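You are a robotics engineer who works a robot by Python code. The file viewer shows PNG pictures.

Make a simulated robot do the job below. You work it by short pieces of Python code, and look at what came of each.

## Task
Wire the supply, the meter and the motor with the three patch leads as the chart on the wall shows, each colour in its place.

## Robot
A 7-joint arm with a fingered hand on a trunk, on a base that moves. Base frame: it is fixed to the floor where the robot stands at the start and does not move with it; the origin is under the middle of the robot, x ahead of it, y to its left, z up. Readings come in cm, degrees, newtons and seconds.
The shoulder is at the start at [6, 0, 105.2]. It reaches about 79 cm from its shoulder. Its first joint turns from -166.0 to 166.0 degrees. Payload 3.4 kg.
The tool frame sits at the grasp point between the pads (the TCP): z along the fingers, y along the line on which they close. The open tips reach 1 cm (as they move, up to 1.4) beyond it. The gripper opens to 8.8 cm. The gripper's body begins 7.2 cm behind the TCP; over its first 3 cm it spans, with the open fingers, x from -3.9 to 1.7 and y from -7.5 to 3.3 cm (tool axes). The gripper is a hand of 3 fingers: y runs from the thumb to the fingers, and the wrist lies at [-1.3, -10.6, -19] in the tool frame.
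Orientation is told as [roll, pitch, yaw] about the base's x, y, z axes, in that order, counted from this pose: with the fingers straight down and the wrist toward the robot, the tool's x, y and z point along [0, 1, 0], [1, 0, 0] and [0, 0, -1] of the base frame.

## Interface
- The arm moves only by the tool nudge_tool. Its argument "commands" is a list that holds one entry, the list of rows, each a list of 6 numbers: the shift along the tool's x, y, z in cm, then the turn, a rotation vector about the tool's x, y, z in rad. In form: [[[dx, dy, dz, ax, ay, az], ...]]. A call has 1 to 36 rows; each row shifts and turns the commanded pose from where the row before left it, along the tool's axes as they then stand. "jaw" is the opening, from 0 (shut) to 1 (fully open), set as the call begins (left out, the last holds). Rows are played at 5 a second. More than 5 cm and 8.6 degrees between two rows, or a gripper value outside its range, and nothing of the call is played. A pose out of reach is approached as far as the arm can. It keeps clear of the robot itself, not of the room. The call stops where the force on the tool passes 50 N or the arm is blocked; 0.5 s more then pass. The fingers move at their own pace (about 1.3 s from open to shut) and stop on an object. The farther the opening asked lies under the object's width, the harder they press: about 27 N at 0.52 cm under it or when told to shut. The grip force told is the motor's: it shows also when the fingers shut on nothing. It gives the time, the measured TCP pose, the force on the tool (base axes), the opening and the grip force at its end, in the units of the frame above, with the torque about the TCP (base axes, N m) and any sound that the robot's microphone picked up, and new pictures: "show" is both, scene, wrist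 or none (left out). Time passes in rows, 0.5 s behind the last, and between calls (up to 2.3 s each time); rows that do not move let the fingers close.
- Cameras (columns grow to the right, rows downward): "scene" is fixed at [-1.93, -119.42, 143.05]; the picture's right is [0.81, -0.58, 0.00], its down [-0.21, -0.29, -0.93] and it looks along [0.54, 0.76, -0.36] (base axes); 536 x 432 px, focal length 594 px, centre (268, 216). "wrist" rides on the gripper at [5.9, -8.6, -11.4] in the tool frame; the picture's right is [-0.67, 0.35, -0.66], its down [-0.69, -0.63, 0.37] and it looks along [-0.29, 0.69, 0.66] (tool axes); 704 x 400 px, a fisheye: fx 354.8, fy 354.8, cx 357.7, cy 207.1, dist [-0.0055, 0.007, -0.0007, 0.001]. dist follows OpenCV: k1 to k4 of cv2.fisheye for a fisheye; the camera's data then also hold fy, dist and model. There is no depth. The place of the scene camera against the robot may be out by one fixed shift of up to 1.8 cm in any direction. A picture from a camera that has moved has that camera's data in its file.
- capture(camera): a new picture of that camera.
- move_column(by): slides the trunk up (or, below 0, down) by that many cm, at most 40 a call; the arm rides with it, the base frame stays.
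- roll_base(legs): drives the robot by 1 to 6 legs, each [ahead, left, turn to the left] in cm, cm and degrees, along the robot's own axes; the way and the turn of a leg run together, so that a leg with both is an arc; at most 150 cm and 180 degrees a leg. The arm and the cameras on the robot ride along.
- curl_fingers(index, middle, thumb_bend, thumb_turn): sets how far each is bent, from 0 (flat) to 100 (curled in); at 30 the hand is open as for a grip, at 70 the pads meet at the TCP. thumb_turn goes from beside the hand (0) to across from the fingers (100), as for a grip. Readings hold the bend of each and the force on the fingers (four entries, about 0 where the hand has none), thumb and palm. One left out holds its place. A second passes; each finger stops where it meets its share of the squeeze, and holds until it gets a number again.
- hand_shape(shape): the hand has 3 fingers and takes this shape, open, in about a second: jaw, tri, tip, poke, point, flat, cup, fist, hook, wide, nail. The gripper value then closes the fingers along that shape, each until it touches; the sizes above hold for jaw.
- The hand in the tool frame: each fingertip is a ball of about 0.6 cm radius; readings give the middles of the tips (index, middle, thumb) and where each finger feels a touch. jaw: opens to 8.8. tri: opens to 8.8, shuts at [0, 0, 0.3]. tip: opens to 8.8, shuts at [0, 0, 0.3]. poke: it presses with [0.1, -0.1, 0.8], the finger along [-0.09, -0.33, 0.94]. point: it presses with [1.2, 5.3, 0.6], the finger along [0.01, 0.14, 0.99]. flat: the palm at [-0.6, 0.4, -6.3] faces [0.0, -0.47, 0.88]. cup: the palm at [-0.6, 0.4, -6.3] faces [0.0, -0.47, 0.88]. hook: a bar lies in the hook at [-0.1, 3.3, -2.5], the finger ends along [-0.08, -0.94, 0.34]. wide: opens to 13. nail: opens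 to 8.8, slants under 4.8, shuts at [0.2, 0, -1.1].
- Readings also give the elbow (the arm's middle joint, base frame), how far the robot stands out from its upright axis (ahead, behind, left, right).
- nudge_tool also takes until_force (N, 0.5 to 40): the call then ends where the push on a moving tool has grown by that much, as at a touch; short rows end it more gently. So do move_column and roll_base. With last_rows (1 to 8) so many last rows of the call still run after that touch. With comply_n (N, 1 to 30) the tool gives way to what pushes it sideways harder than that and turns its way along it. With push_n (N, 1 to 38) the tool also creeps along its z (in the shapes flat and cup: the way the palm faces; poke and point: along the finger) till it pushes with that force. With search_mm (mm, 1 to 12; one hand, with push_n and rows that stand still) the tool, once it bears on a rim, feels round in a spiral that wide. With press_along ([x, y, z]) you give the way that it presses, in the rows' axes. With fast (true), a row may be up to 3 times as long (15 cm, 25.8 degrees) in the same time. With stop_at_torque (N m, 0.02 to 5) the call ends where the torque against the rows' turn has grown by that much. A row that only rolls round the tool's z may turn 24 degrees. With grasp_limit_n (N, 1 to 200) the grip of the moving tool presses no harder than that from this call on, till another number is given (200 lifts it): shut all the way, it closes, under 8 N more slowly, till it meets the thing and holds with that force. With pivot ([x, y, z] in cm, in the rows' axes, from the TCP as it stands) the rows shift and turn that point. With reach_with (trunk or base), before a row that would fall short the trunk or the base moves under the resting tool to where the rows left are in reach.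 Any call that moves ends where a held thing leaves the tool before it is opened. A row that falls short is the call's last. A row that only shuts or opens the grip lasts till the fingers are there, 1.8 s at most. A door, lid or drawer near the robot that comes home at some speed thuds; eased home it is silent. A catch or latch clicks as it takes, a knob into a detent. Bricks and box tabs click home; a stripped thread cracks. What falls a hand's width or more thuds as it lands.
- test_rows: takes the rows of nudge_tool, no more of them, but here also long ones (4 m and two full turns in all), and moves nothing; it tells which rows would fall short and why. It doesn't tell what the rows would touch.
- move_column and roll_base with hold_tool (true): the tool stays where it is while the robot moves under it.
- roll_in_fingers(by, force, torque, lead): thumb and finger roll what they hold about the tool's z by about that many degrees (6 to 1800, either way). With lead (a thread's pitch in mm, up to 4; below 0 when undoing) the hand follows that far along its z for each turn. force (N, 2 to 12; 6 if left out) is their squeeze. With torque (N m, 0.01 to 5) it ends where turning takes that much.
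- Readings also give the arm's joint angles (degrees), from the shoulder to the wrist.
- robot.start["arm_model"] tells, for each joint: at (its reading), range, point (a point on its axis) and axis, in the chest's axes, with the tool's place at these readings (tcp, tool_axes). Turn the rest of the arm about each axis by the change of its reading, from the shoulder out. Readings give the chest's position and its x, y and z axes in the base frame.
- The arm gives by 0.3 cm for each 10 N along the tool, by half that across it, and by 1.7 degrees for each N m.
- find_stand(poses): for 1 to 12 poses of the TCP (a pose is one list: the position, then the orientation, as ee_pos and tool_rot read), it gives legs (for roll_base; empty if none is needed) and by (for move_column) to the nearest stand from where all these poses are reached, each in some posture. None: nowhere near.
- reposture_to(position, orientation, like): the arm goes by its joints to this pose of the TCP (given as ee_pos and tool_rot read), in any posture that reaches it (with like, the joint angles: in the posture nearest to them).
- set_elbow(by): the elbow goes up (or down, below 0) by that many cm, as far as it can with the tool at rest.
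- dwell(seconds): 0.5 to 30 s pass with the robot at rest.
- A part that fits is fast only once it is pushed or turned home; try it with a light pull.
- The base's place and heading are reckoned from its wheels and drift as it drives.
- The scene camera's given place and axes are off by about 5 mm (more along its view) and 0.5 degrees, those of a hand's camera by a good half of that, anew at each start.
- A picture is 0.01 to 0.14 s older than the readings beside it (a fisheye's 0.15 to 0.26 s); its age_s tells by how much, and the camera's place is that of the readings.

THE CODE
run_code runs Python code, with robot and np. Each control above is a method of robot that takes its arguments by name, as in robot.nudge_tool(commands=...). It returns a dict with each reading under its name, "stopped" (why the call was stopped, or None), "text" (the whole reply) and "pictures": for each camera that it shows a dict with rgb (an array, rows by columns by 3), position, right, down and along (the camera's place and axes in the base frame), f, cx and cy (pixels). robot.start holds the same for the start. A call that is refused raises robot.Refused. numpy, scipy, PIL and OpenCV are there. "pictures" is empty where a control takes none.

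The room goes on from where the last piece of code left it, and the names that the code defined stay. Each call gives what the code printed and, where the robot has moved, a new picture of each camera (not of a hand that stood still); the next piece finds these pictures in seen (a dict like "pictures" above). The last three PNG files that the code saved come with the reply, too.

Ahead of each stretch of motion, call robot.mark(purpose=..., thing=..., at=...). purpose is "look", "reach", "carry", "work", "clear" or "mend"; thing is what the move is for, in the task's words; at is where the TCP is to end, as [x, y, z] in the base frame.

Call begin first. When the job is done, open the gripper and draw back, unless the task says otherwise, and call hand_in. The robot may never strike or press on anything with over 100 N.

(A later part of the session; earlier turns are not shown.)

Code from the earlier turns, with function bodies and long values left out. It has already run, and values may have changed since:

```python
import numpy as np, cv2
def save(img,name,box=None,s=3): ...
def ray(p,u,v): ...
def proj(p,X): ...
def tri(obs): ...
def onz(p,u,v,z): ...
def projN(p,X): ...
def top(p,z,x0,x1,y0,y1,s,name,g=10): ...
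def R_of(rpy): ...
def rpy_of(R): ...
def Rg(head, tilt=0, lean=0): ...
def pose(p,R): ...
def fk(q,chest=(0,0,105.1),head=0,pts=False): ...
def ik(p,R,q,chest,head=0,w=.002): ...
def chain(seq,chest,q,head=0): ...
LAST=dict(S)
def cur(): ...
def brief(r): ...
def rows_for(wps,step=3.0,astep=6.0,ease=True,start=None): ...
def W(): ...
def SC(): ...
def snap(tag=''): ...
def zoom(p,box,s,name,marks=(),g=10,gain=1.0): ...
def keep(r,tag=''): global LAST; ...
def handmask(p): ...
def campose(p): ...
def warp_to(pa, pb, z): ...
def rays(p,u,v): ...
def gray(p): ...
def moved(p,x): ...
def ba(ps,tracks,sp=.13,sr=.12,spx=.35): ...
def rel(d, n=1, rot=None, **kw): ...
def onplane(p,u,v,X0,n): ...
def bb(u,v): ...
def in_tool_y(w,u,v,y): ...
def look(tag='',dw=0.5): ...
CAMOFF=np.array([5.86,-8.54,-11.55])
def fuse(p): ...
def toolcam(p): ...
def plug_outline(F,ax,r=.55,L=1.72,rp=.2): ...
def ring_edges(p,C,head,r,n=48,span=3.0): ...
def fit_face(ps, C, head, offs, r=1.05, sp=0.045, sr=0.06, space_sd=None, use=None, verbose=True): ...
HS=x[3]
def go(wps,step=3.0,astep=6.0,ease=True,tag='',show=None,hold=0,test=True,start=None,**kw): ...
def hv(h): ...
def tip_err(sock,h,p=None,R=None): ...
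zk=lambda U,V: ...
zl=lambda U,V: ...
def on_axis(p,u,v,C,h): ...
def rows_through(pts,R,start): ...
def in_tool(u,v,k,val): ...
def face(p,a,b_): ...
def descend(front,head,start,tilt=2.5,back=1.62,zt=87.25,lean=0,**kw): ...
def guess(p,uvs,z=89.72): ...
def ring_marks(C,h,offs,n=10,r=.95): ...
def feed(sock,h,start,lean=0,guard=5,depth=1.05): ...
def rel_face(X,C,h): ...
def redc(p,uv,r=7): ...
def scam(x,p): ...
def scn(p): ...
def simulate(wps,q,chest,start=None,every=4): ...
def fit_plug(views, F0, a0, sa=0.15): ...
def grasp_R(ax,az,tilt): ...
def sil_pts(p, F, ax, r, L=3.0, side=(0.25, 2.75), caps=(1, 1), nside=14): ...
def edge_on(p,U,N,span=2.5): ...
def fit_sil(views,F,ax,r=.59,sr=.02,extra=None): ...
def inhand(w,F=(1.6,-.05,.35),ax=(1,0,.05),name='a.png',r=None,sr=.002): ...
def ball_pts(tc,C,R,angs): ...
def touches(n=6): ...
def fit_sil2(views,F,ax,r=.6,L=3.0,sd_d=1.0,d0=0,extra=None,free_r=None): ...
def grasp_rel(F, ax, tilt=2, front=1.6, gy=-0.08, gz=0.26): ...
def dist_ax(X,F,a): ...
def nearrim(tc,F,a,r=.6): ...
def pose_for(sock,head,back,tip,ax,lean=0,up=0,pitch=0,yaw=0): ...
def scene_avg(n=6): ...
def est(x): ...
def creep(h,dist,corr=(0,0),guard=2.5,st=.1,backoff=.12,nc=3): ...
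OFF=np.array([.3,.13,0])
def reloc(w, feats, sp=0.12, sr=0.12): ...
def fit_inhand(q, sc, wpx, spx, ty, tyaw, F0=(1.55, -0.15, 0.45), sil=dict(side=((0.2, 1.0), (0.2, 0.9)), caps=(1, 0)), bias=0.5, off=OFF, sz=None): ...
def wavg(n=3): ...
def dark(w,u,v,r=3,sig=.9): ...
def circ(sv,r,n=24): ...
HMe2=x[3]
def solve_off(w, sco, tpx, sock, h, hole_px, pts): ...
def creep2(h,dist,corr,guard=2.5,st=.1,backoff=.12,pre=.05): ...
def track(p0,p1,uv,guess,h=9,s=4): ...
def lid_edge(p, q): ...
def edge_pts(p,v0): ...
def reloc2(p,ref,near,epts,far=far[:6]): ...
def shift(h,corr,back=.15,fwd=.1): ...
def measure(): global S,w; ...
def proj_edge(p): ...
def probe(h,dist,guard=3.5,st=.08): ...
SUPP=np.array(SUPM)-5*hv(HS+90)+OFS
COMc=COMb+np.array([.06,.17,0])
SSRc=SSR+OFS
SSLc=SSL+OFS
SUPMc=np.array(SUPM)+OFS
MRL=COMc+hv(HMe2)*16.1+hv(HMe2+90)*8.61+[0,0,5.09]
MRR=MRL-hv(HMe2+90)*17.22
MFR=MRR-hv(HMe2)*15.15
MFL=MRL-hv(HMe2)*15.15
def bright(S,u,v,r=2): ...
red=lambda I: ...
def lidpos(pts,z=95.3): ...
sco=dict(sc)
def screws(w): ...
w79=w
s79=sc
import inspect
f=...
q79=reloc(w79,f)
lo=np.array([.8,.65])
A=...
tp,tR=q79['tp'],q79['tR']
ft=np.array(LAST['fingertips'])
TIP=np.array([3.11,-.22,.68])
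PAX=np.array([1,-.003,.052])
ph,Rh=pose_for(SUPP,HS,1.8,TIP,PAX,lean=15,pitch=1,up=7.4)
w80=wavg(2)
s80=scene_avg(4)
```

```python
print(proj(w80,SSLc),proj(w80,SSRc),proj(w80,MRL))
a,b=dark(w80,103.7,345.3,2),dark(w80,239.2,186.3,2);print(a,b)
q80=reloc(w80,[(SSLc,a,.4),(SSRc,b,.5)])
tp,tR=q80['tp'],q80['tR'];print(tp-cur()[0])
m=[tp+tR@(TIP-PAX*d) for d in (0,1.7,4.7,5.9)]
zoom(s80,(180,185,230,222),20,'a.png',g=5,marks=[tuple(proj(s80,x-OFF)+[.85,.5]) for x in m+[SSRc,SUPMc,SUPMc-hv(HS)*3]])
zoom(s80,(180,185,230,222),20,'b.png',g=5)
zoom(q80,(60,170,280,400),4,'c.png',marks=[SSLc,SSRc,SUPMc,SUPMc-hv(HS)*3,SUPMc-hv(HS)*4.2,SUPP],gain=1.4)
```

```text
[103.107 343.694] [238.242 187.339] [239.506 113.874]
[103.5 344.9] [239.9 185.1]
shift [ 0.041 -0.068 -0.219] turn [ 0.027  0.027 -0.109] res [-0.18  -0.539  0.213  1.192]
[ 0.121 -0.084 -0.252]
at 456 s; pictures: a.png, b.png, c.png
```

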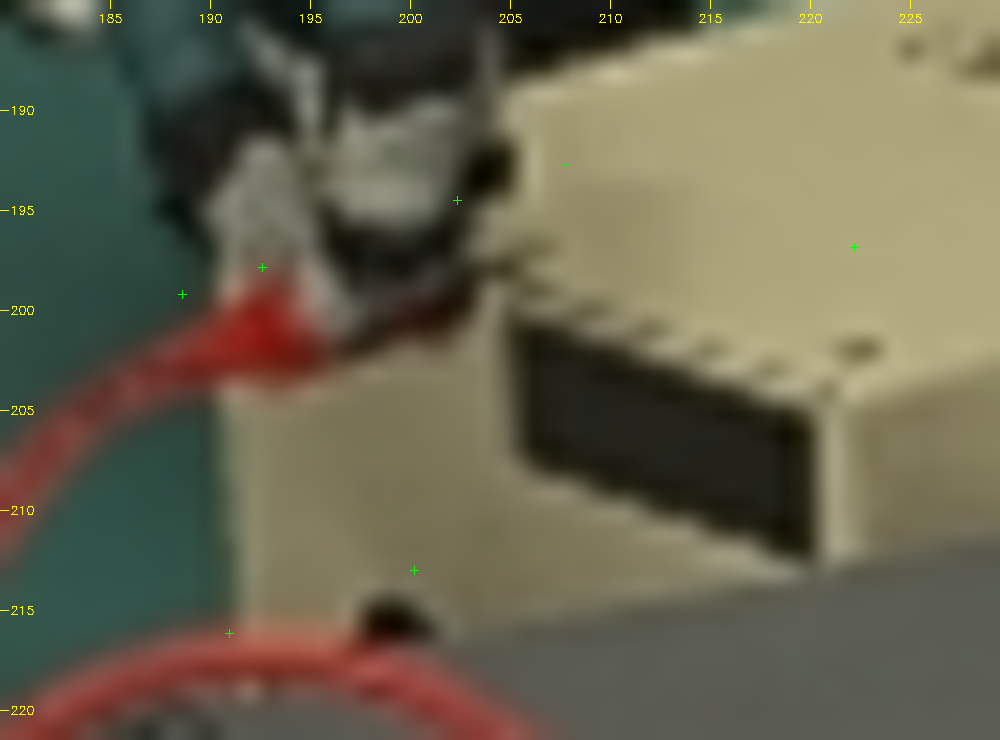

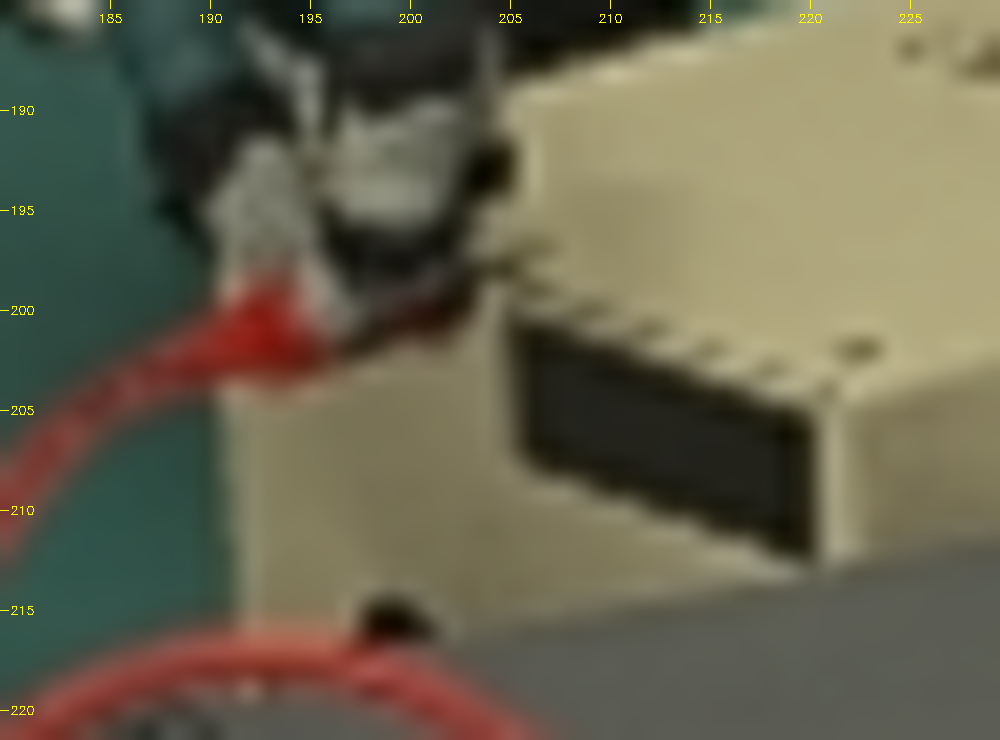

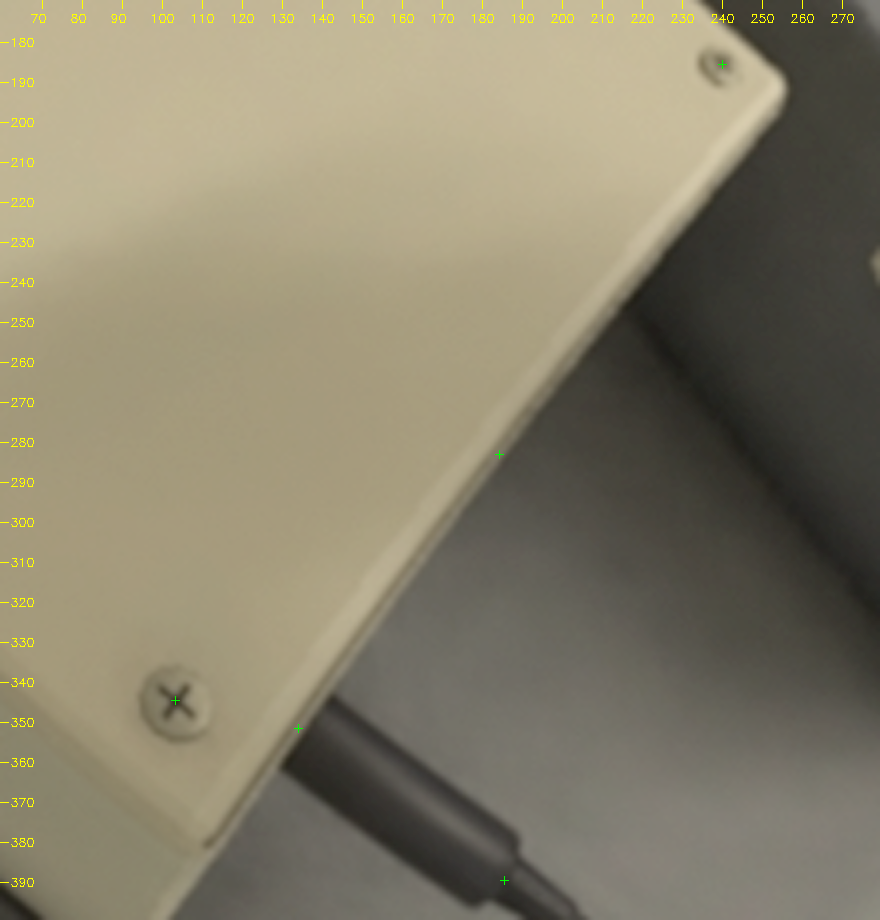

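```python
for s_ in (s79,s80,sco): print({k:v for k,v in s_.items() if k not in('rgb',)})
print(OFF,proj(s80,SSRc-OFF),proj(s79,SSRc-OFF))
```

```text
{'position': array([  -2.756, -118.71 ,  142.333]), 'right': array([ 0.811, -0.585,  0.011]), 'down': array([-0.196, -0.289, -0.937]), 'along': array([ 0.551,  0.758, -0.349]), 'f': 593.5, 'cx': 268.0, 'cy': 216.0, 'age_s': 0.088}
{'position': array([  -1.93, -119.42,  143.05]), 'right': array([ 0.813, -0.582,  0.   ]), 'down': array([-0.211, -0.294, -0.932]), 'along': array([ 0.543,  0.758, -0.362]), 'f': 593.5, 'cx': 268.0, 'cy': 216.0, 'age_s': 0.082}
{'position': array([  -2.456, -118.58 ,  142.333]), 'right': array([ 0.811, -0.585,  0.011]), 'down': array([-0.196, -0.289, -0.937]), 'along': array([ 0.551,  0.758, -0.349]), 'f': 593.5, 'cx': 268.0, 'cy': 216.0, 'age_s': 0.101}
[0.3  0.13 0.  ] [221.367 196.4  ] [221.639 201.47 ]
at 456 s; pictures: none, as the robot has not moved
```

```python
def sc_(p): return dict(sco,rgb=p['rgb'])
s80=sc_(s80)
a=np.array([103.5,344.9]);b=np.array([239.5,185.6])
q80=reloc(w80,[(SSLc,a,.4),(SSRc,b,.5)])
tp,tR=q80['tp'],q80['tR'];print(tp-cur()[0])
m=[tp+tR@(TIP-PAX*d) for d in (0,1.7,4.7,5.9)]
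zoom(s80,(180,185,230,222),20,'a.png',g=5,marks=[tuple(proj(s80,x)+[.85,.5]) for x in m+[SSRc,SUPMc,SUPMc-hv(HS)*3]])
print([proj(s80,x)+[.85,.5] for x in m])
print(rel_face(SSLc,SUPP,HS),rel_face(SSRc,SUPP,HS),rel_face(SUPMc,SUPP,HS))
```

```text
shift [ 0.036 -0.056 -0.173] turn [ 0.022  0.021 -0.102] res [-0.199 -0.478  0.272  1.051]
[ 0.117 -0.072 -0.206]
[array([208.028, 197.428]), array([202.614, 199.197]), array([192.84 , 202.391]), array([188.85 , 203.694])]
[0.915 7.53  5.88 ] [ 0.915 -2.46   5.88 ] [0. 5. 0.]
at 456 s; pictures: a.png
```

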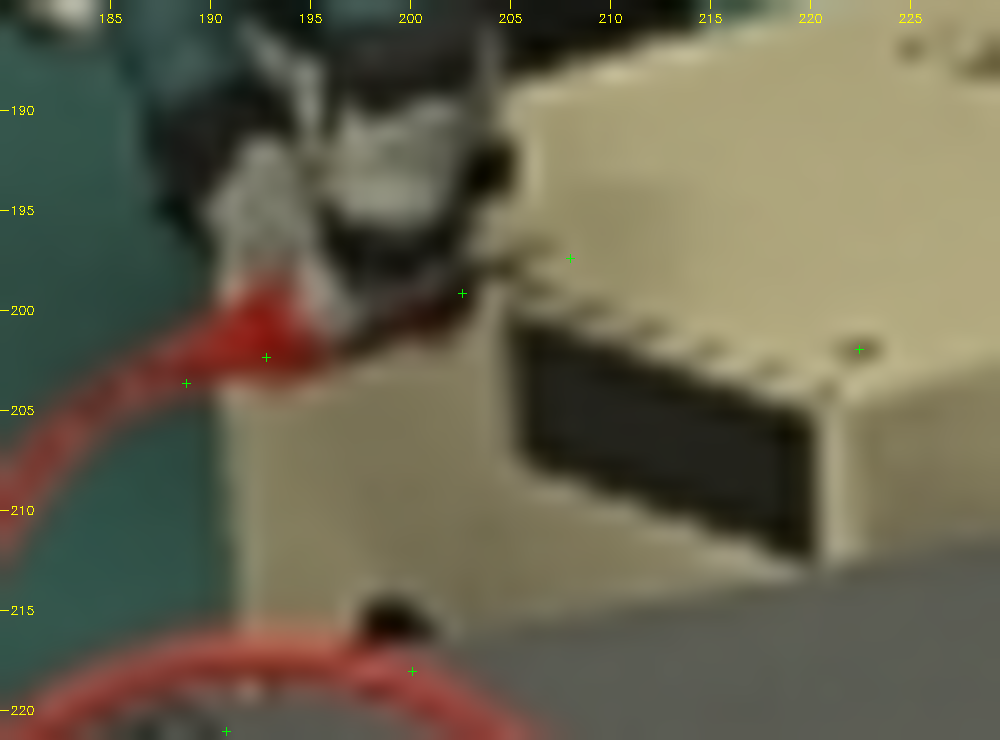

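```python
# black plug's silhouette as a check of the socket's line
for nm,q_ in (('kin',w80),('reloc',q80)):
    U,N=sil_pts(q_,SUPMc-hv(HS)*.15,hv(HS),.6,side=(.35,2.7),caps=(0,0),nside=8);e,wt=edge_on(q_,U,N,span=4);d_=((e-U)*N).sum(1)
    print(nm,d_.round(1),wt.round(1),'centre off',((d_[:8]-d_[8:])/2).round(2),'bias',((d_[:8]+d_[8:])/2).mean())
tc=toolcam(w80)
U,N=sil_pts(tc,TIP-PAX*1.7,PAX,.6,side=((.2,1.),(.2,.9)),caps=(0,0),nside=8);e,wt=edge_on(tc,U,N,span=4);d_=((e-U)*N).sum(1);print('red body',d_.round(1),wt.round(1))
U,N=sil_pts(tc,TIP,PAX,.2,L=1.7,side=(.35,1.4),caps=(0,0),nside=8);e,wt=edge_on(tc,U,N,span=4);d_=((e-U)*N).sum(1);print('pin',d_.round(1),wt.round(1),((d_[:8]-d_[8:])/2).round(2))
print(proj(tc,TIP),proj(tc,TIP-PAX*1.7))
# scene: lower edge of the body and the relief
im=s80['rgb'].astype(float)
for x in (186,188,190,192,194,196,198,200,202,204,205,206,207):
    print(x,' '.join('%3d/%3d'%(im[v,x].mean(),im[v,x,0]-im[v,x,1]) for v in range(194,208)))
```

```text
kin [-0.8 -0.9 -0.9 -0.8 -0.8 -0.9 -0.9  2.8  0.3  0.3  0.3  0.4  0.3  0.3  0.3  0.1] [1 1 1 1 1 1 1 1 1 1 1 1 1 1 1 1] centre off [-0.53 -0.64 -0.64 -0.61 -0.56 -0.55 -0.61  1.35] bias -0.04976769836127434
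reloc [-1.  -1.2 -1.  -1.1 -1.  -1.  -1.   1.7  0.3  0.4  0.4  0.4  0.3  0.2  0.2 -0.3] [1 1 1 1 1 1 1 1 1 1 1 1 1 1 1 1] centre off [-0.66 -0.81 -0.71 -0.74 -0.63 -0.61 -0.62  1.03] bias -0.22731689620553944
red body [ 1.3  1.4  1.6  1.5 -0.5 -0.3 -0.9 -3.2  0.6  0.1  0.2  0.2 -0.  -0.4 -0.6 -0.6] [1.  1.  1.  1.  1.  1.  1.  0.8 1.  1.  1.  1.  1.  1.  1.  1. ]
pin [ 0.2  0.2  0.2  0.2  0.2  0.5  0.5  0.5  0.5  0.3  0.5  0.2  0.1 -0.1  0.1  0.2] [1 1 1 1 1 1 1 1 1 1 1 1 1 1 1 1] [-0.13 -0.03 -0.14  0.01  0.09  0.32  0.2   0.16]
[279.377 233.469] [309.053 259.086]
186  68/-27  65/-29  63/-29  61/-28  60/-27  57/-28  57/-25  56/-17  60/  6  70/ 37  81/ 50  74/ 29  62/ -1  62/-22
188  31/ -9  17/-14  47/-19  54/-22  56/-26  55/-24  55/-13  61/ 12  79/ 48  66/ 63  71/ 42  59/  5  58/-20  60/-28
190  48/  0  86/ -1  61/ -4  41/ -7  57/ -7  64/  4  64/ 31  73/ 68  73/ 89  61/ 73  72/ 31  61/ -1  60/-14  60/-18
192 118/  0 108/ -1 114/  0  95/  5 100/ 23  96/ 54  64/ 89  68/109  62/102  70/ 70 115/ 33 121/ 11 118/  4 119/  2
194 102/  0 111/  0 110/  0  91/  7  89/ 24  86/ 48  90/ 71  74/ 85  52/ 85  59/ 63  99/ 33 115/ 14 113/  7 113/  7
196 102/  2  51/  1  33/  0  39/  1  84/  3 120/  5 110/ 12  96/ 24  60/ 34  81/ 30 114/ 17 108/  9 108/  6 109/  7
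198 136/ -1 118/ -1  46/  0  28/  0  31/  0  52/  2  62/  5  38/  8  48/ 11 114/ 11 109/  8 107/  7 106/  7 107/  6
200 127/ -1 112/ -2  61/ -1  27/  0  23/  2  51/  8  36/ 17  40/ 19  96/ 15 114/  9 110/  7 108/  7 107/  7 107/  7
202  64/ -1  44/  0  23/  0  29/  1  43/  2  30/  6  20/ 12  54/ 14  93/ 10 114/  8 114/  7 112/  7 111/  7 110/  7
204  34/  3 106/  4 114/  5 110/  5  59/  5 106/  7 118/  7 114/  7 114/  6 114/  6 116/  6 117/  6 116/  7 114/  7
205  77/  6 125/  6 124/  7  96/  7  59/  6  97/  7  82/  6  58/  4  62/  4  71/  4  76/  4  83/  5  87/  5  92/  6
206 147/  7 138/  7 123/  7  94/  7 104/  7  81/  6  97/  4  37/  4  24/  2  30/  2  31/  2  32/  2  32/  2  38/  3
207 137/  7 133/  7 126/  7 108/  8 132/  7  99/  7 112/  5  45/  4  24/  2  29/  1  30/  1  29/  0  28/  1  22/  2
at 456 s; pictures: none, as the robot has not moved
```

```python
tc=toolcam(w80);o,dr=ray(tc,279.4,233.5)
t0=(TIP-o)@dr
def dv(T):
    u0=proj(s80,tp+tR@TIP);u1=proj(s80,tp+tR@T);return (u1-u0)[1]+.327*(u1-u0)[0]
for k in (0,-.1,-.2,-.3): T=o+dr*(t0+k);print(k,T,dv(T),'effective (kinematic frame)',cur()[1].T@(tp+tR@T-cur()[0]))
print('ray in the socket frame',rel_face(tR@dr,0,HS))
TIP=o+dr*(t0-.19);PAX=np.array([1,-.003,.06])
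ERR=tp+tR@TIP-(cur()[0]+cur()[1]@TIP);print('TIP',TIP,'ERR',ERR,'tip now',rel_face(tp+tR@TIP,SUPP,HS))
for back in (1.8,.8,0,-1.6):
    p_,R_=pose_for(SUPP,HS,back,TIP,PAX,lean=15,pitch=.7)
    cam=p_+R_@CAMOFF;print(back,'tcp',rel_face(p_,SUPP,HS),'cam',rel_face(cam,SUPP,HS),rpy_of(R_))
    for nm,x in (('idx back',(1.2,1.6,.3)),('knuckle',(.5,4.3,-4.5)),('mid knuckle',(-1.5,4.3,-4.5)),('body',(1.7,-7.5,-7.2)),('idx front',(2,4,-4))):
        X=p_+R_@np.array(x);print('    ',nm,rel_face(X,SUPP,HS),'meter',rel_face(X,COMc,HMe2))
```

```text
0 [ 3.108 -0.22   0.68 ] -0.0002940060883569232 effective (kinematic frame) [ 3.193 -0.177  0.91 ]
-0.1 [ 3.127 -0.276  0.599] -0.398684867597676 effective (kinematic frame) [ 3.212 -0.232  0.829]
-0.2 [ 3.145 -0.331  0.517] -0.7968874868076488 effective (kinematic frame) [ 3.23  -0.287  0.747]
-0.3 [ 3.163 -0.386  0.436] -1.1949019971053607 effective (kinematic frame) [ 3.249 -0.342  0.666]
ray in the socket frame [-0.125 -0.746 -0.654]
TIP [ 3.143 -0.325  0.525] ERR [ 0.119 -0.08  -0.204] tip now [-1.737 -0.164  7.276]
1.8 tcp [-4.974 -0.228  0.369] cam [ 0.064 11.095  9.701] [  4.18  -14.988 -79.426]
     idx back [-3.76  -1.832  0.578] meter [ 6.253 12.961  0.546]
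     knuckle [-4.812 -3.212  5.852] meter [ 5.655 11.332  5.819]
     mid knuckle [-6.807 -3.244  5.711] meter [ 3.758 10.714  5.679]
     body [-3.775  8.902  5.486] meter [ 3.072 23.214  5.454]
     idx front [-3.279 -3.028  5.398] meter [ 7.065 11.96   5.366]
0.8 tcp [-3.974 -0.228  0.369] cam [ 1.064 11.095  9.701] [  4.18  -14.988 -79.426]
     idx back [-2.76  -1.832  0.578] meter [ 7.208 13.256  0.546]
     knuckle [-3.812 -3.212  5.852] meter [ 6.61  11.627  5.819]
     mid knuckle [-5.807 -3.244  5.711] meter [ 4.713 11.009  5.679]
     body [-2.775  8.902  5.486] meter [ 4.028 23.509  5.454]
     idx front [-2.279 -3.028  5.398] meter [ 8.02  12.255  5.366]
0 tcp [-3.174 -0.228  0.369] cam [ 1.864 11.095  9.701] [  4.18  -14.988 -79.426]
     idx back [-1.96  -1.832  0.578] meter [ 7.973 13.492  0.546]
     knuckle [-3.012 -3.212  5.852] meter [ 7.374 11.863  5.819]
     mid knuckle [-5.007 -3.244  5.711] meter [ 5.478 11.245  5.679]
     body [-1.975  8.902  5.486] meter [ 4.792 23.745  5.454]
     idx front [-1.479 -3.028  5.398] meter [ 8.785 12.491  5.366]
-1.6 tcp [-1.574 -0.228  0.369] cam [ 3.464 11.095  9.701] [  4.18  -14.988 -79.426]
     idx back [-0.36  -1.832  0.578] meter [ 9.502 13.964  0.546]
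     knuckle [-1.412 -3.212  5.852] meter [ 8.903 12.335  5.819]
     mid knuckle [-3.407 -3.244  5.711] meter [ 7.007 11.716  5.679]
     body [-0.375  8.902  5.486] meter [ 6.321 24.216  5.454]
     idx front [ 0.121 -3.028  5.398] meter [10.314 12.963  5.366]
at 456 s; pictures: none, as the robot has not moved
```

```python
p1,R1=pose_for(SUPP-ERR,HS,1.75,TIP,PAX,lean=15,pitch=1.2,up=2.2)
p2,R2=pose_for(SUPP-ERR,HS,1.4,TIP,PAX,lean=15,pitch=1.2,up=.35)
p3,R3=pose_for(SUPP-ERR,HS,.85,TIP,PAX,lean=15,pitch=1.2,up=0)
r=go([(p1,R1),(p2,R2),(p3,R3)],step=.55,astep=3,hold=1,until_force=3.5)
w81=wavg(2);s81=sc_(scene_avg(2))
print(LAST.get('touch'),LAST['finger forces'],'tip (kin+ERR)',tip_err(SUPP-ERR,HS),cur()[0]-p3)
print(proj(w81,SSLc),proj(w81,SSRc))
zoom(w81,(0,0,704,400),2,'a.png',g=50)
zoom(w81,(200,170,365,320),7,'b.png',g=10,gain=1.2)
zoom(s81,(150,170,300,280),7,'c.png')
```

```text
{'stopped': None, 't': 459.3, 'ee_pos': [62.59, -1.31, 90.35], 'tool_rot': [4.3, -15.0, -79.5], 'force': [0.6, 0.8, -1.3], 'wrist_torque': [0.03, 0.0, -0.02], 'finger_gap': 0.62, 'grasp_force': 5.8, 'finger forces': [2.2, 1.4, 0.0, 0.0, 3.6, 0.0], 'fingertips': [[0.37, 0.83, 0.33], [-0.9, 0.9, 0.39], [-0.08, -1.06, 0.37]], 'joint angles': [-28.8, 36.0, 14.0, 94.0, -52.5, 86.8, 143.8]}
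  > touch: [[0.5, 0.51, 0.51], [-0.99, 0.34, 0.46], [-0.02, -0.67, 0.41]]
  > joints allow a turn about the tool's z of: [90.0, -100.0]
[[0.5, 0.51, 0.51], [-0.99, 0.34, 0.46], [-0.02, -0.67, 0.41]] [2.2, 1.4, 0.0, 0.0, 3.6, 0.0] tip (kin+ERR) [-0.765  0.124  0.036] [0.06  0.147 0.056]
[223.817 226.02 ] [351.205  87.528]
at 459 s; pictures: scene, wrist, a.png, b.png, c.png
```

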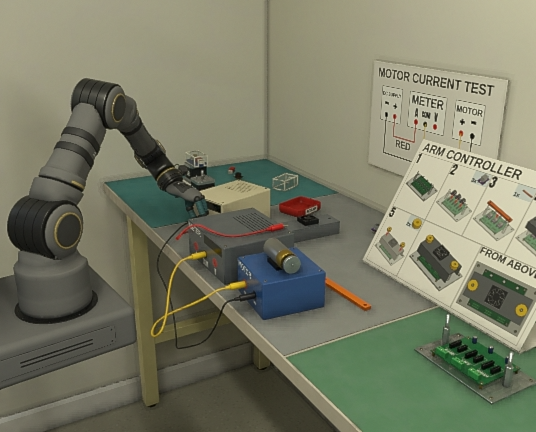

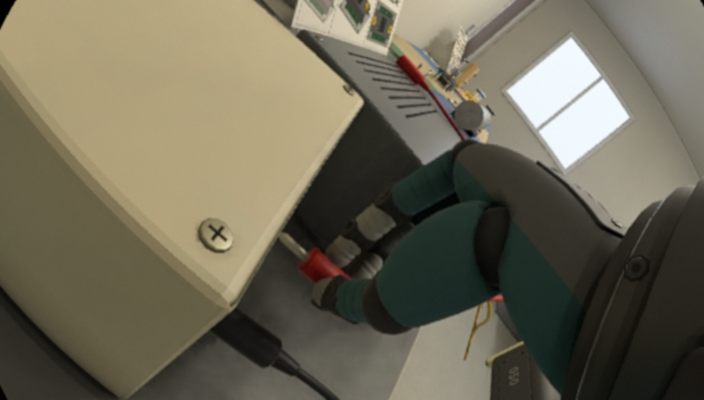

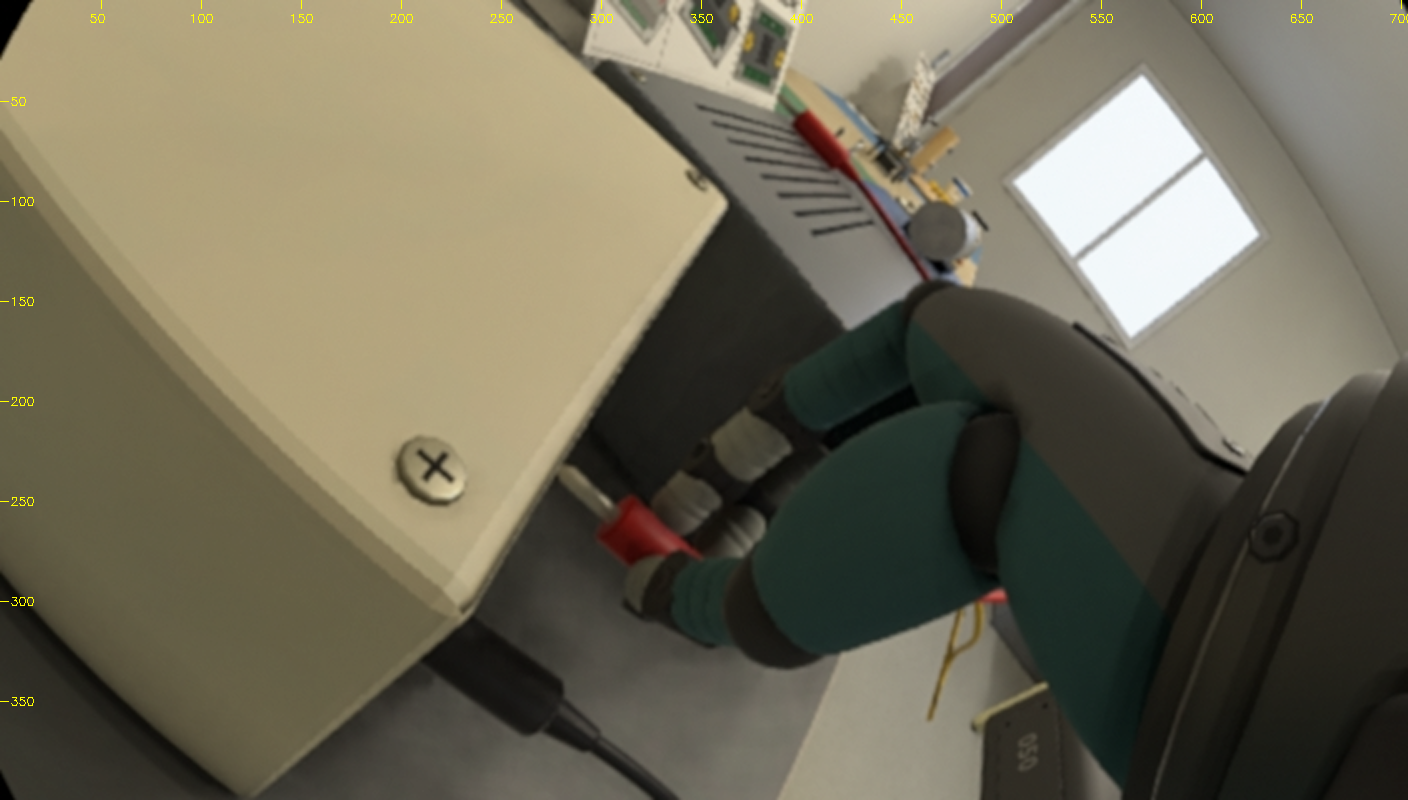

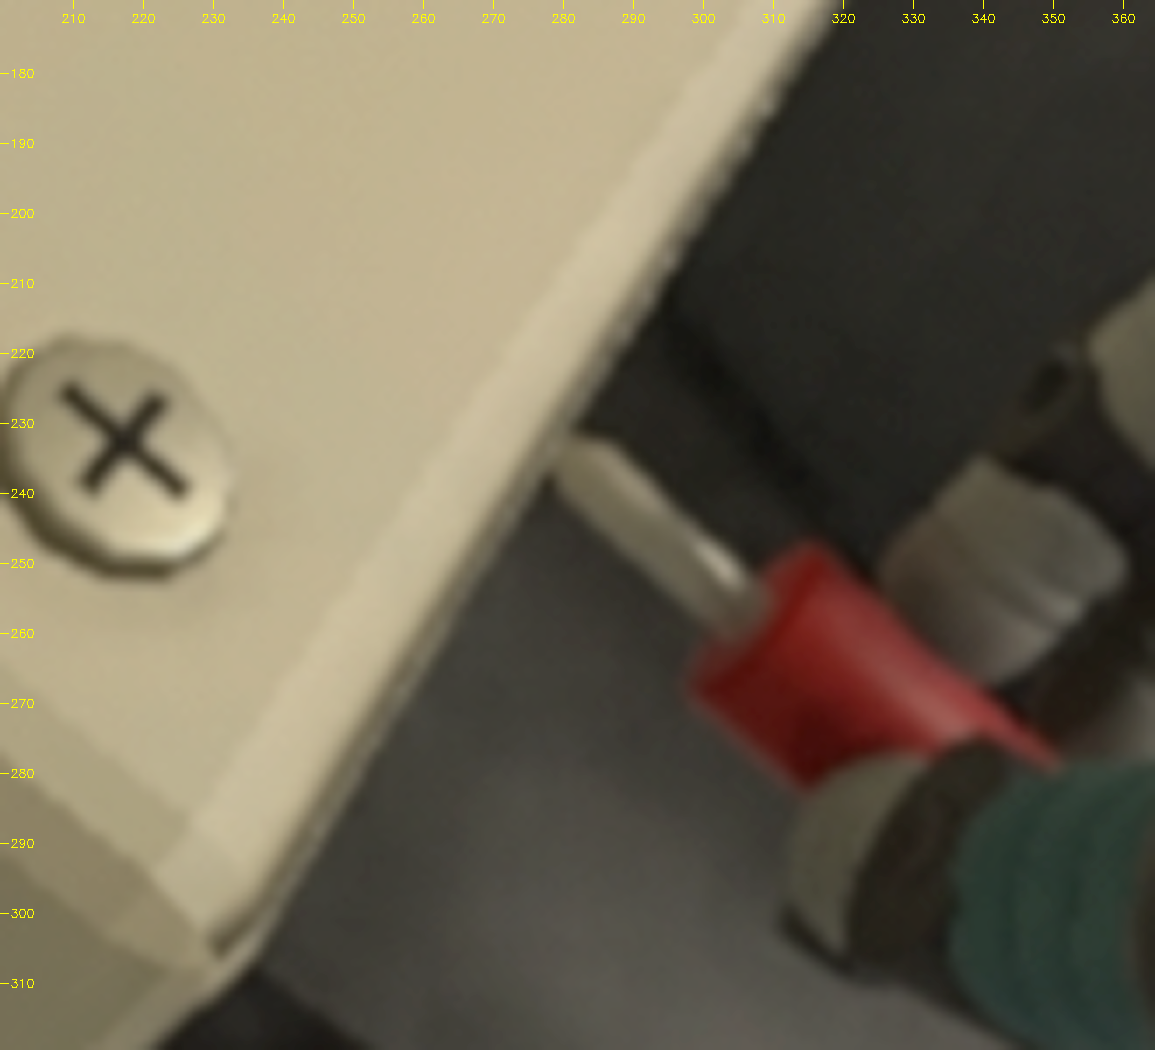

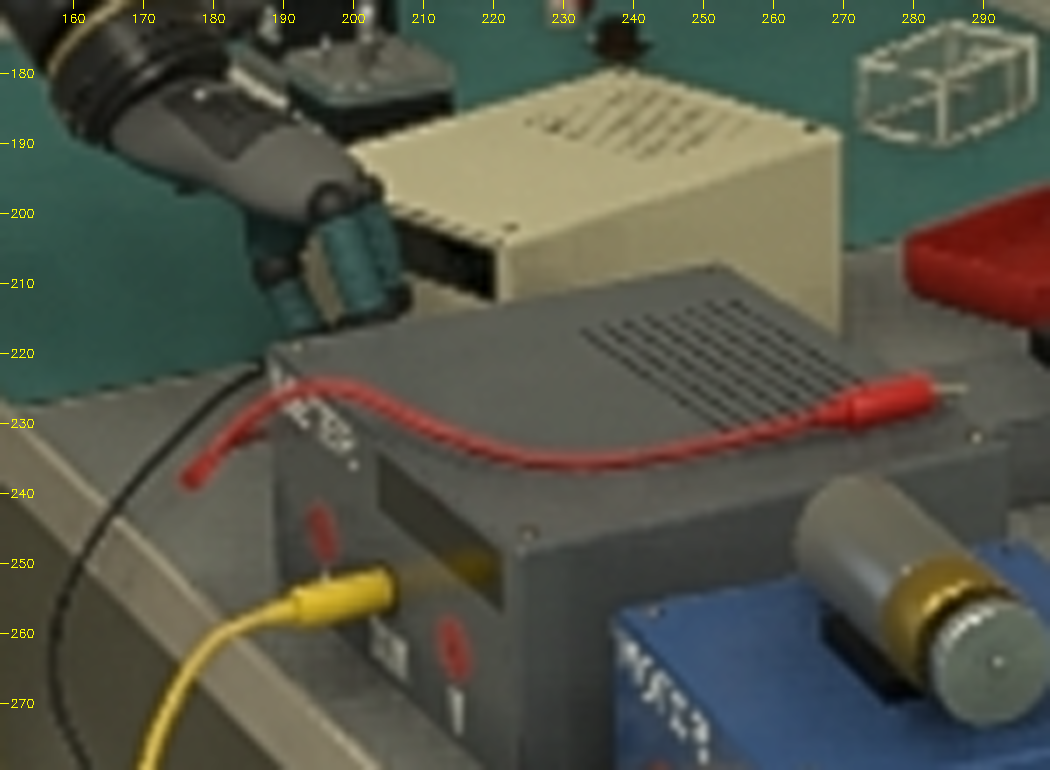

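```python
a=dark(w81,217.4,232.6,2,sig=1.5);b=dark(w81,349.6,88.8,2);print(a,b)
b=np.array([349.6,88.6])
q81=reloc(w81,[(SSLc,a,.6),(SSRc,b,.6)])
tp,tR=q81['tp'],q81['tR'];print('pose shift',tp-cur()[0],'ERR then',ERR)
for nm,q_ in (('reloc',q81),):
    U,N=sil_pts(q_,SUPMc-hv(HS)*.15,hv(HS),.6,side=(.35,2.5),caps=(0,0),nside=8);e,wt=edge_on(q_,U,N,span=5);d_=((e-U)*N).sum(1)
    print(nm,d_.round(1),wt.round(1),'centre off',((d_[:8]-d_[8:])/2).round(2),'bias',((d_[:8]+d_[8:])/2).mean(),N[0])
for w_ in (w80,w81):
    tc=toolcam(w_)
    U,N=sil_pts(tc,TIP,PAX,.2,L=1.7,side=(.35,1.4),caps=(0,0),nside=8);e,wt=edge_on(tc,U,N,span=4);d_=((e-U)*N).sum(1);print('pin',((d_[:8]-d_[8:])/2).round(2),((d_[:8]+d_[8:])/2).mean(),N[0])
    U,N=sil_pts(tc,TIP-PAX*1.6,PAX,.6,side=((.2,2.0),(.2,.8)),caps=(0,0),nside=8);e,wt=edge_on(tc,U,N,span=4);d_=((e-U)*N).sum(1);print('red body',d_.round(1))
print('tip',rel_face(tp+tR@TIP,SUPP,HS),'axis',rel_face(tR@PAX,0,HS))
zoom(w81,(265,220,365,300),11,'b.png',g=5,gain=1.2)
zoom(q81,(190,60,380,400),3,'a.png',marks=[SSLc,SSRc,SUPMc,SUPMc-hv(HS)*3,SUPMc-hv(HS)*4.2,SUPP,SUPP-hv(HS)*.8,SUPP-hv(HS)*2.4],gain=1.6)
```

```text
[217.2 232.5] [351.6  86.8]
shift [ 0.012 -0.142  0.042] turn [ 0.04   0.002 -0.009] res [ 0.111 -0.104 -0.153  0.136]
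pose shift [-0.101 -0.146 -0.069] ERR then [ 0.119 -0.08  -0.204]
reloc [-2.2 -2.2 -1.6 -1.6 -1.4 -1.5 -1.3 -1.2 -0.1 -2.3 -0.1  0.1 -0.1  0.1  0.3  0.2] [0.6 1.  1.  1.  1.  1.  1.  1.  1.  1.  1.  1.  1.  1.  1.  1. ] centre off [-1.08  0.06 -0.78 -0.84 -0.68 -0.84 -0.8  -0.74] bias -0.9322433781778089 [-0.607  0.795]
pin [-0.09 -0.   -0.07  0.1   0.18  0.43  0.37  0.39] 0.2039104338122046 [-0.651  0.759]
red body [ 1.4  1.5 -0.4 -1.1  2.   0.5 -3.1 -2.3  0.4  0.2 -0.3 -0.2 -0.1 -0.3 -0.7 -1. ]
pin [-0.14  0.09  0.36  0.46  0.5   0.6   0.78  0.71] 0.09416367887320776 [-0.651  0.759]
red body [ 0.1  0.2  0.2  0.2 -1.8 -0.   0.2 -2.6 -0.4 -0.9 -1.  -1.1 -1.  -1.1 -1.5 -1.8]
tip [-0.993  0.098  0.173] axis [1.002 0.002 0.014]
at 459 s; pictures: b.png, a.png
```

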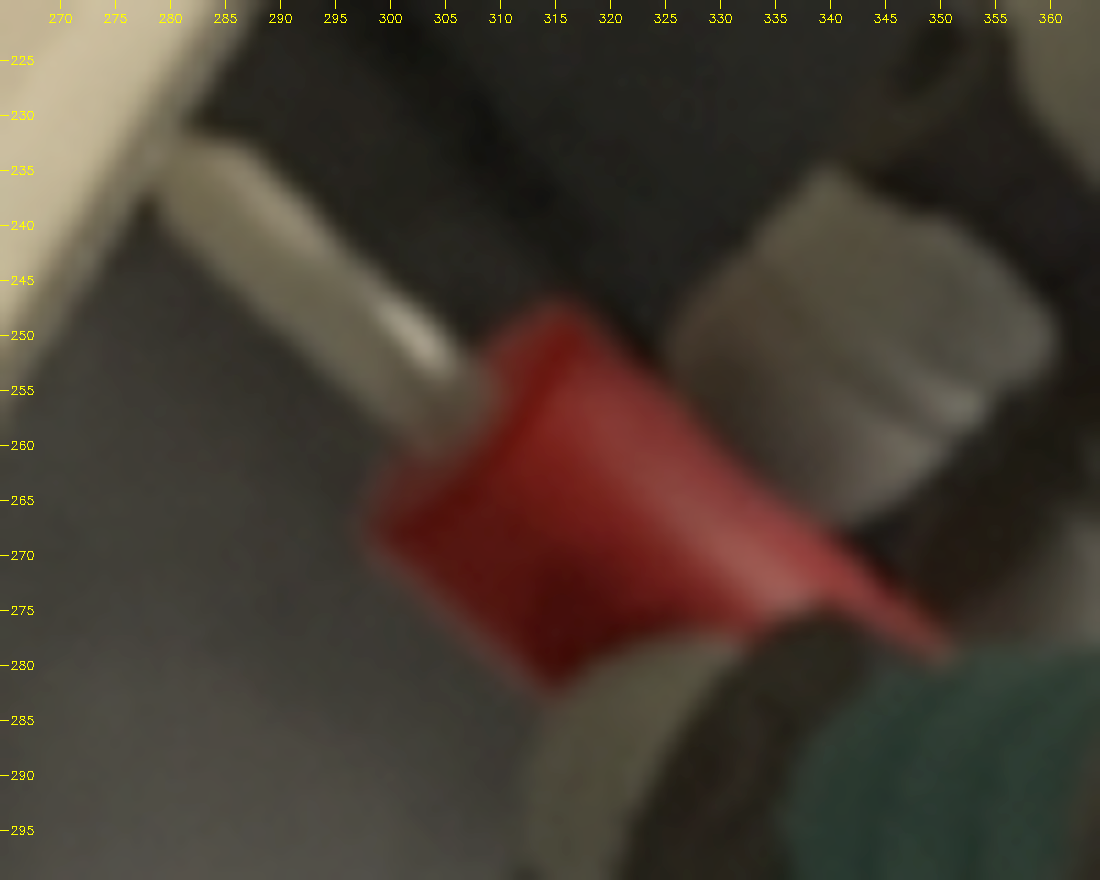

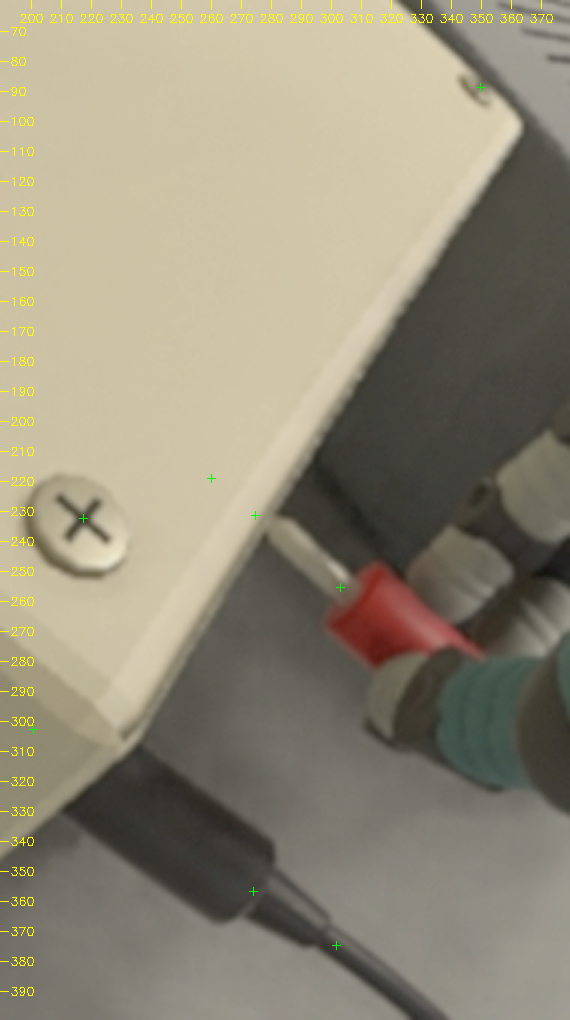

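```python
Bs=np.stack([hv(HS),hv(HS+90),[0,0,1.]],1)
SK=cur()[0]+cur()[1]@TIP-Bs@np.array([-.99,.06,.08])   # the socket in the arm's own reckoning
robot.mark(purpose='work',thing='red plug into supply +',at=[float(v) for v in cur()[0]+hv(HS)*2.6])
r=rel(Bs@np.array([.62,-.06,-.10]),4)
e=tip_err(SK,HS);print('tip',e,LAST.get('touch'))
if abs(e[1])<.09 and abs(e[2]+.02)<.09 and LAST['finger_gap']>.5:
    p_,R_=cur();T_=lambda d:[float(v) for v in R_.T@d]+[0.]*3
    rows=[T_(Bs@np.array([.1,-e[1]*.4,(-.02-e[2])*.4]))]*2+[T_(hv(HS)*.1)]*9
    r=keep(robot.nudge_tool(commands=[rows],until_force=2.8));brief(r)
    print('tip',tip_err(SK,HS),'force',rel_face(r['force'],0,HS))
w82=wavg(1)
zoom(w82,(200,170,365,320),7,'b.png',g=10,gain=1.2)
```

```text
{'stopped': None, 't': 460.6, 'ee_pos': [63.15, -1.38, 90.19], 'tool_rot': [4.3, -14.9, -79.5], 'force': [0.8, -0.7, -0.1], 'wrist_torque': [0.01, -0.02, 0.0], 'finger_gap': 0.62, 'grasp_force': 5.0, 'finger forces': [2.2, 1.4, 0.0, 0.1, 3.4, 0.1], 'fingertips': [[0.37, 0.83, 0.33], [-0.9, 0.9, 0.39], [-0.08, -1.06, 0.37]], 'joint angles': [-28.5, 36.9, 13.6, 92.6, -52.8, 86.6, 143.1]}
  > touch: [[0.33, 0.52, 0.49], [-0.81, 0.39, 0.45], [-0.11, -0.66, 0.41]]
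  > joints allow a turn about the tool's z of: [90.0, -100.0]
tip [-0.453 -0.113 -0.08 ] [[0.33, 0.52, 0.49], [-0.81, 0.39, 0.45], [-0.11, -0.66, 0.41]]
at 461 s; pictures: scene, wrist, b.png
```

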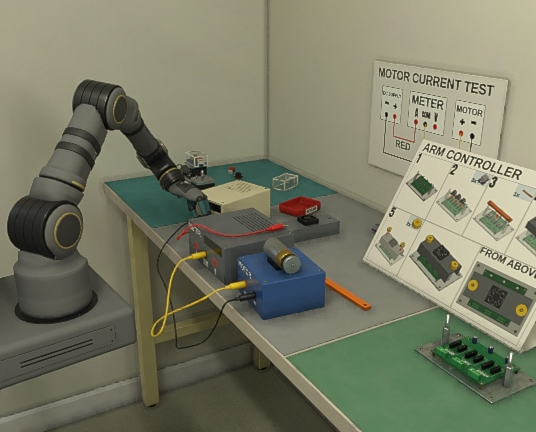

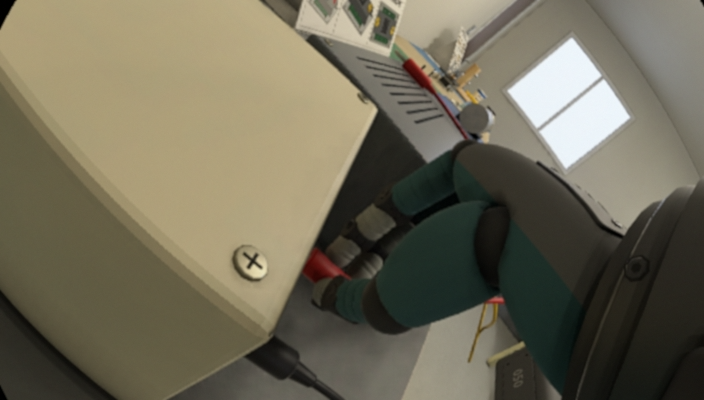

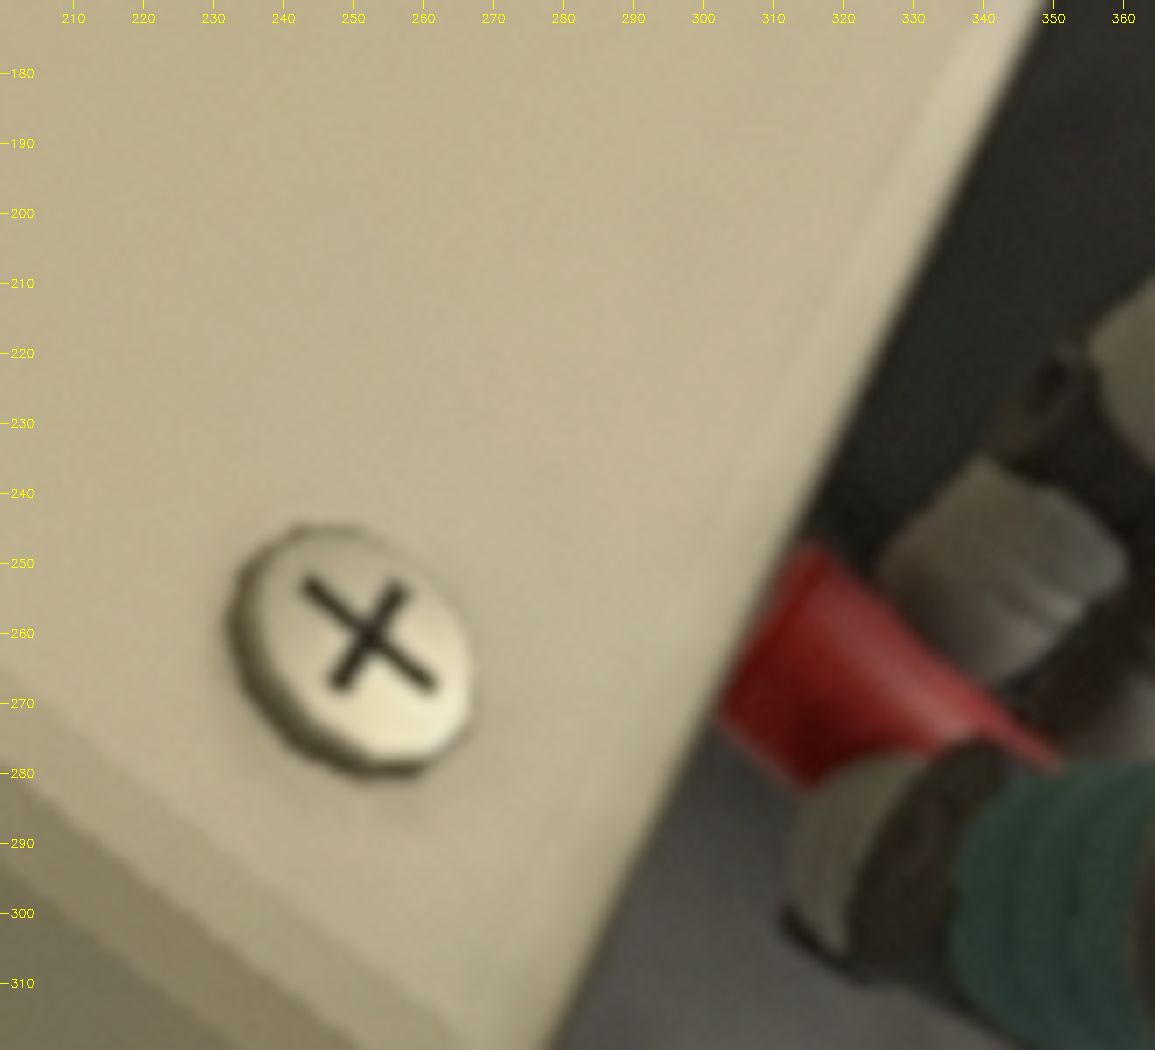

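```python
p_,R_=cur();T_=lambda d:[float(v) for v in R_.T@d]+[0.]*3
rows=[T_(Bs@np.array([.04,.10,.05]))]+[T_(hv(HS)*.1)]*11
r=keep(robot.nudge_tool(commands=[rows],until_force=2.8));brief(r)
print('tip',tip_err(SK,HS),'force',rel_face(r['force'],0,HS))
w83=wavg(1)
zoom(w83,(200,170,420,360),5,'b.png',g=10,gain=1.2)
```

```text
{'stopped': "stopped in row 12: the force on the tool changed by as much as was asked; the commanded pose now lies on the row's line, as far along as the tool got", 't': 463.8, 'ee_pos': [64.16, -0.93, 90.3], 'tool_rot': [4.3, -14.9, -79.5], 'force': [-1.5, -0.3, 1.6], 'wrist_torque': [0.0, -0.02, -0.03], 'finger_gap': 0.57, 'grasp_force': 5.2, 'finger forces': [2.5, 0.8, 0.1, 0.0, 3.4, 0.1], 'fingertips': [[0.53, 0.68, 0.29], [-0.87, 0.82, 0.28], [0.0, -0.92, 0.19]], 'joint angles': [-28.6, 38.6, 13.2, 89.5, -53.1, 87.2, 141.7]}
  > touch: [[0.69, 0.43, 0.62], [-0.93, 0.41, 0.68], [-0.02, -0.62, 0.5]]
  > joints allow a turn about the tool's z of: [90.0, -100.0]
  > stopped in row 12: the force on the tool changed by as much as was asked; the commanded pose now lies on the row's line, as far along as the tool got
tip [0.623 0.141 0.03 ] force [-1.53  -0.015  1.6  ]
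at 464 s; pictures: scene, wrist, b.png
```

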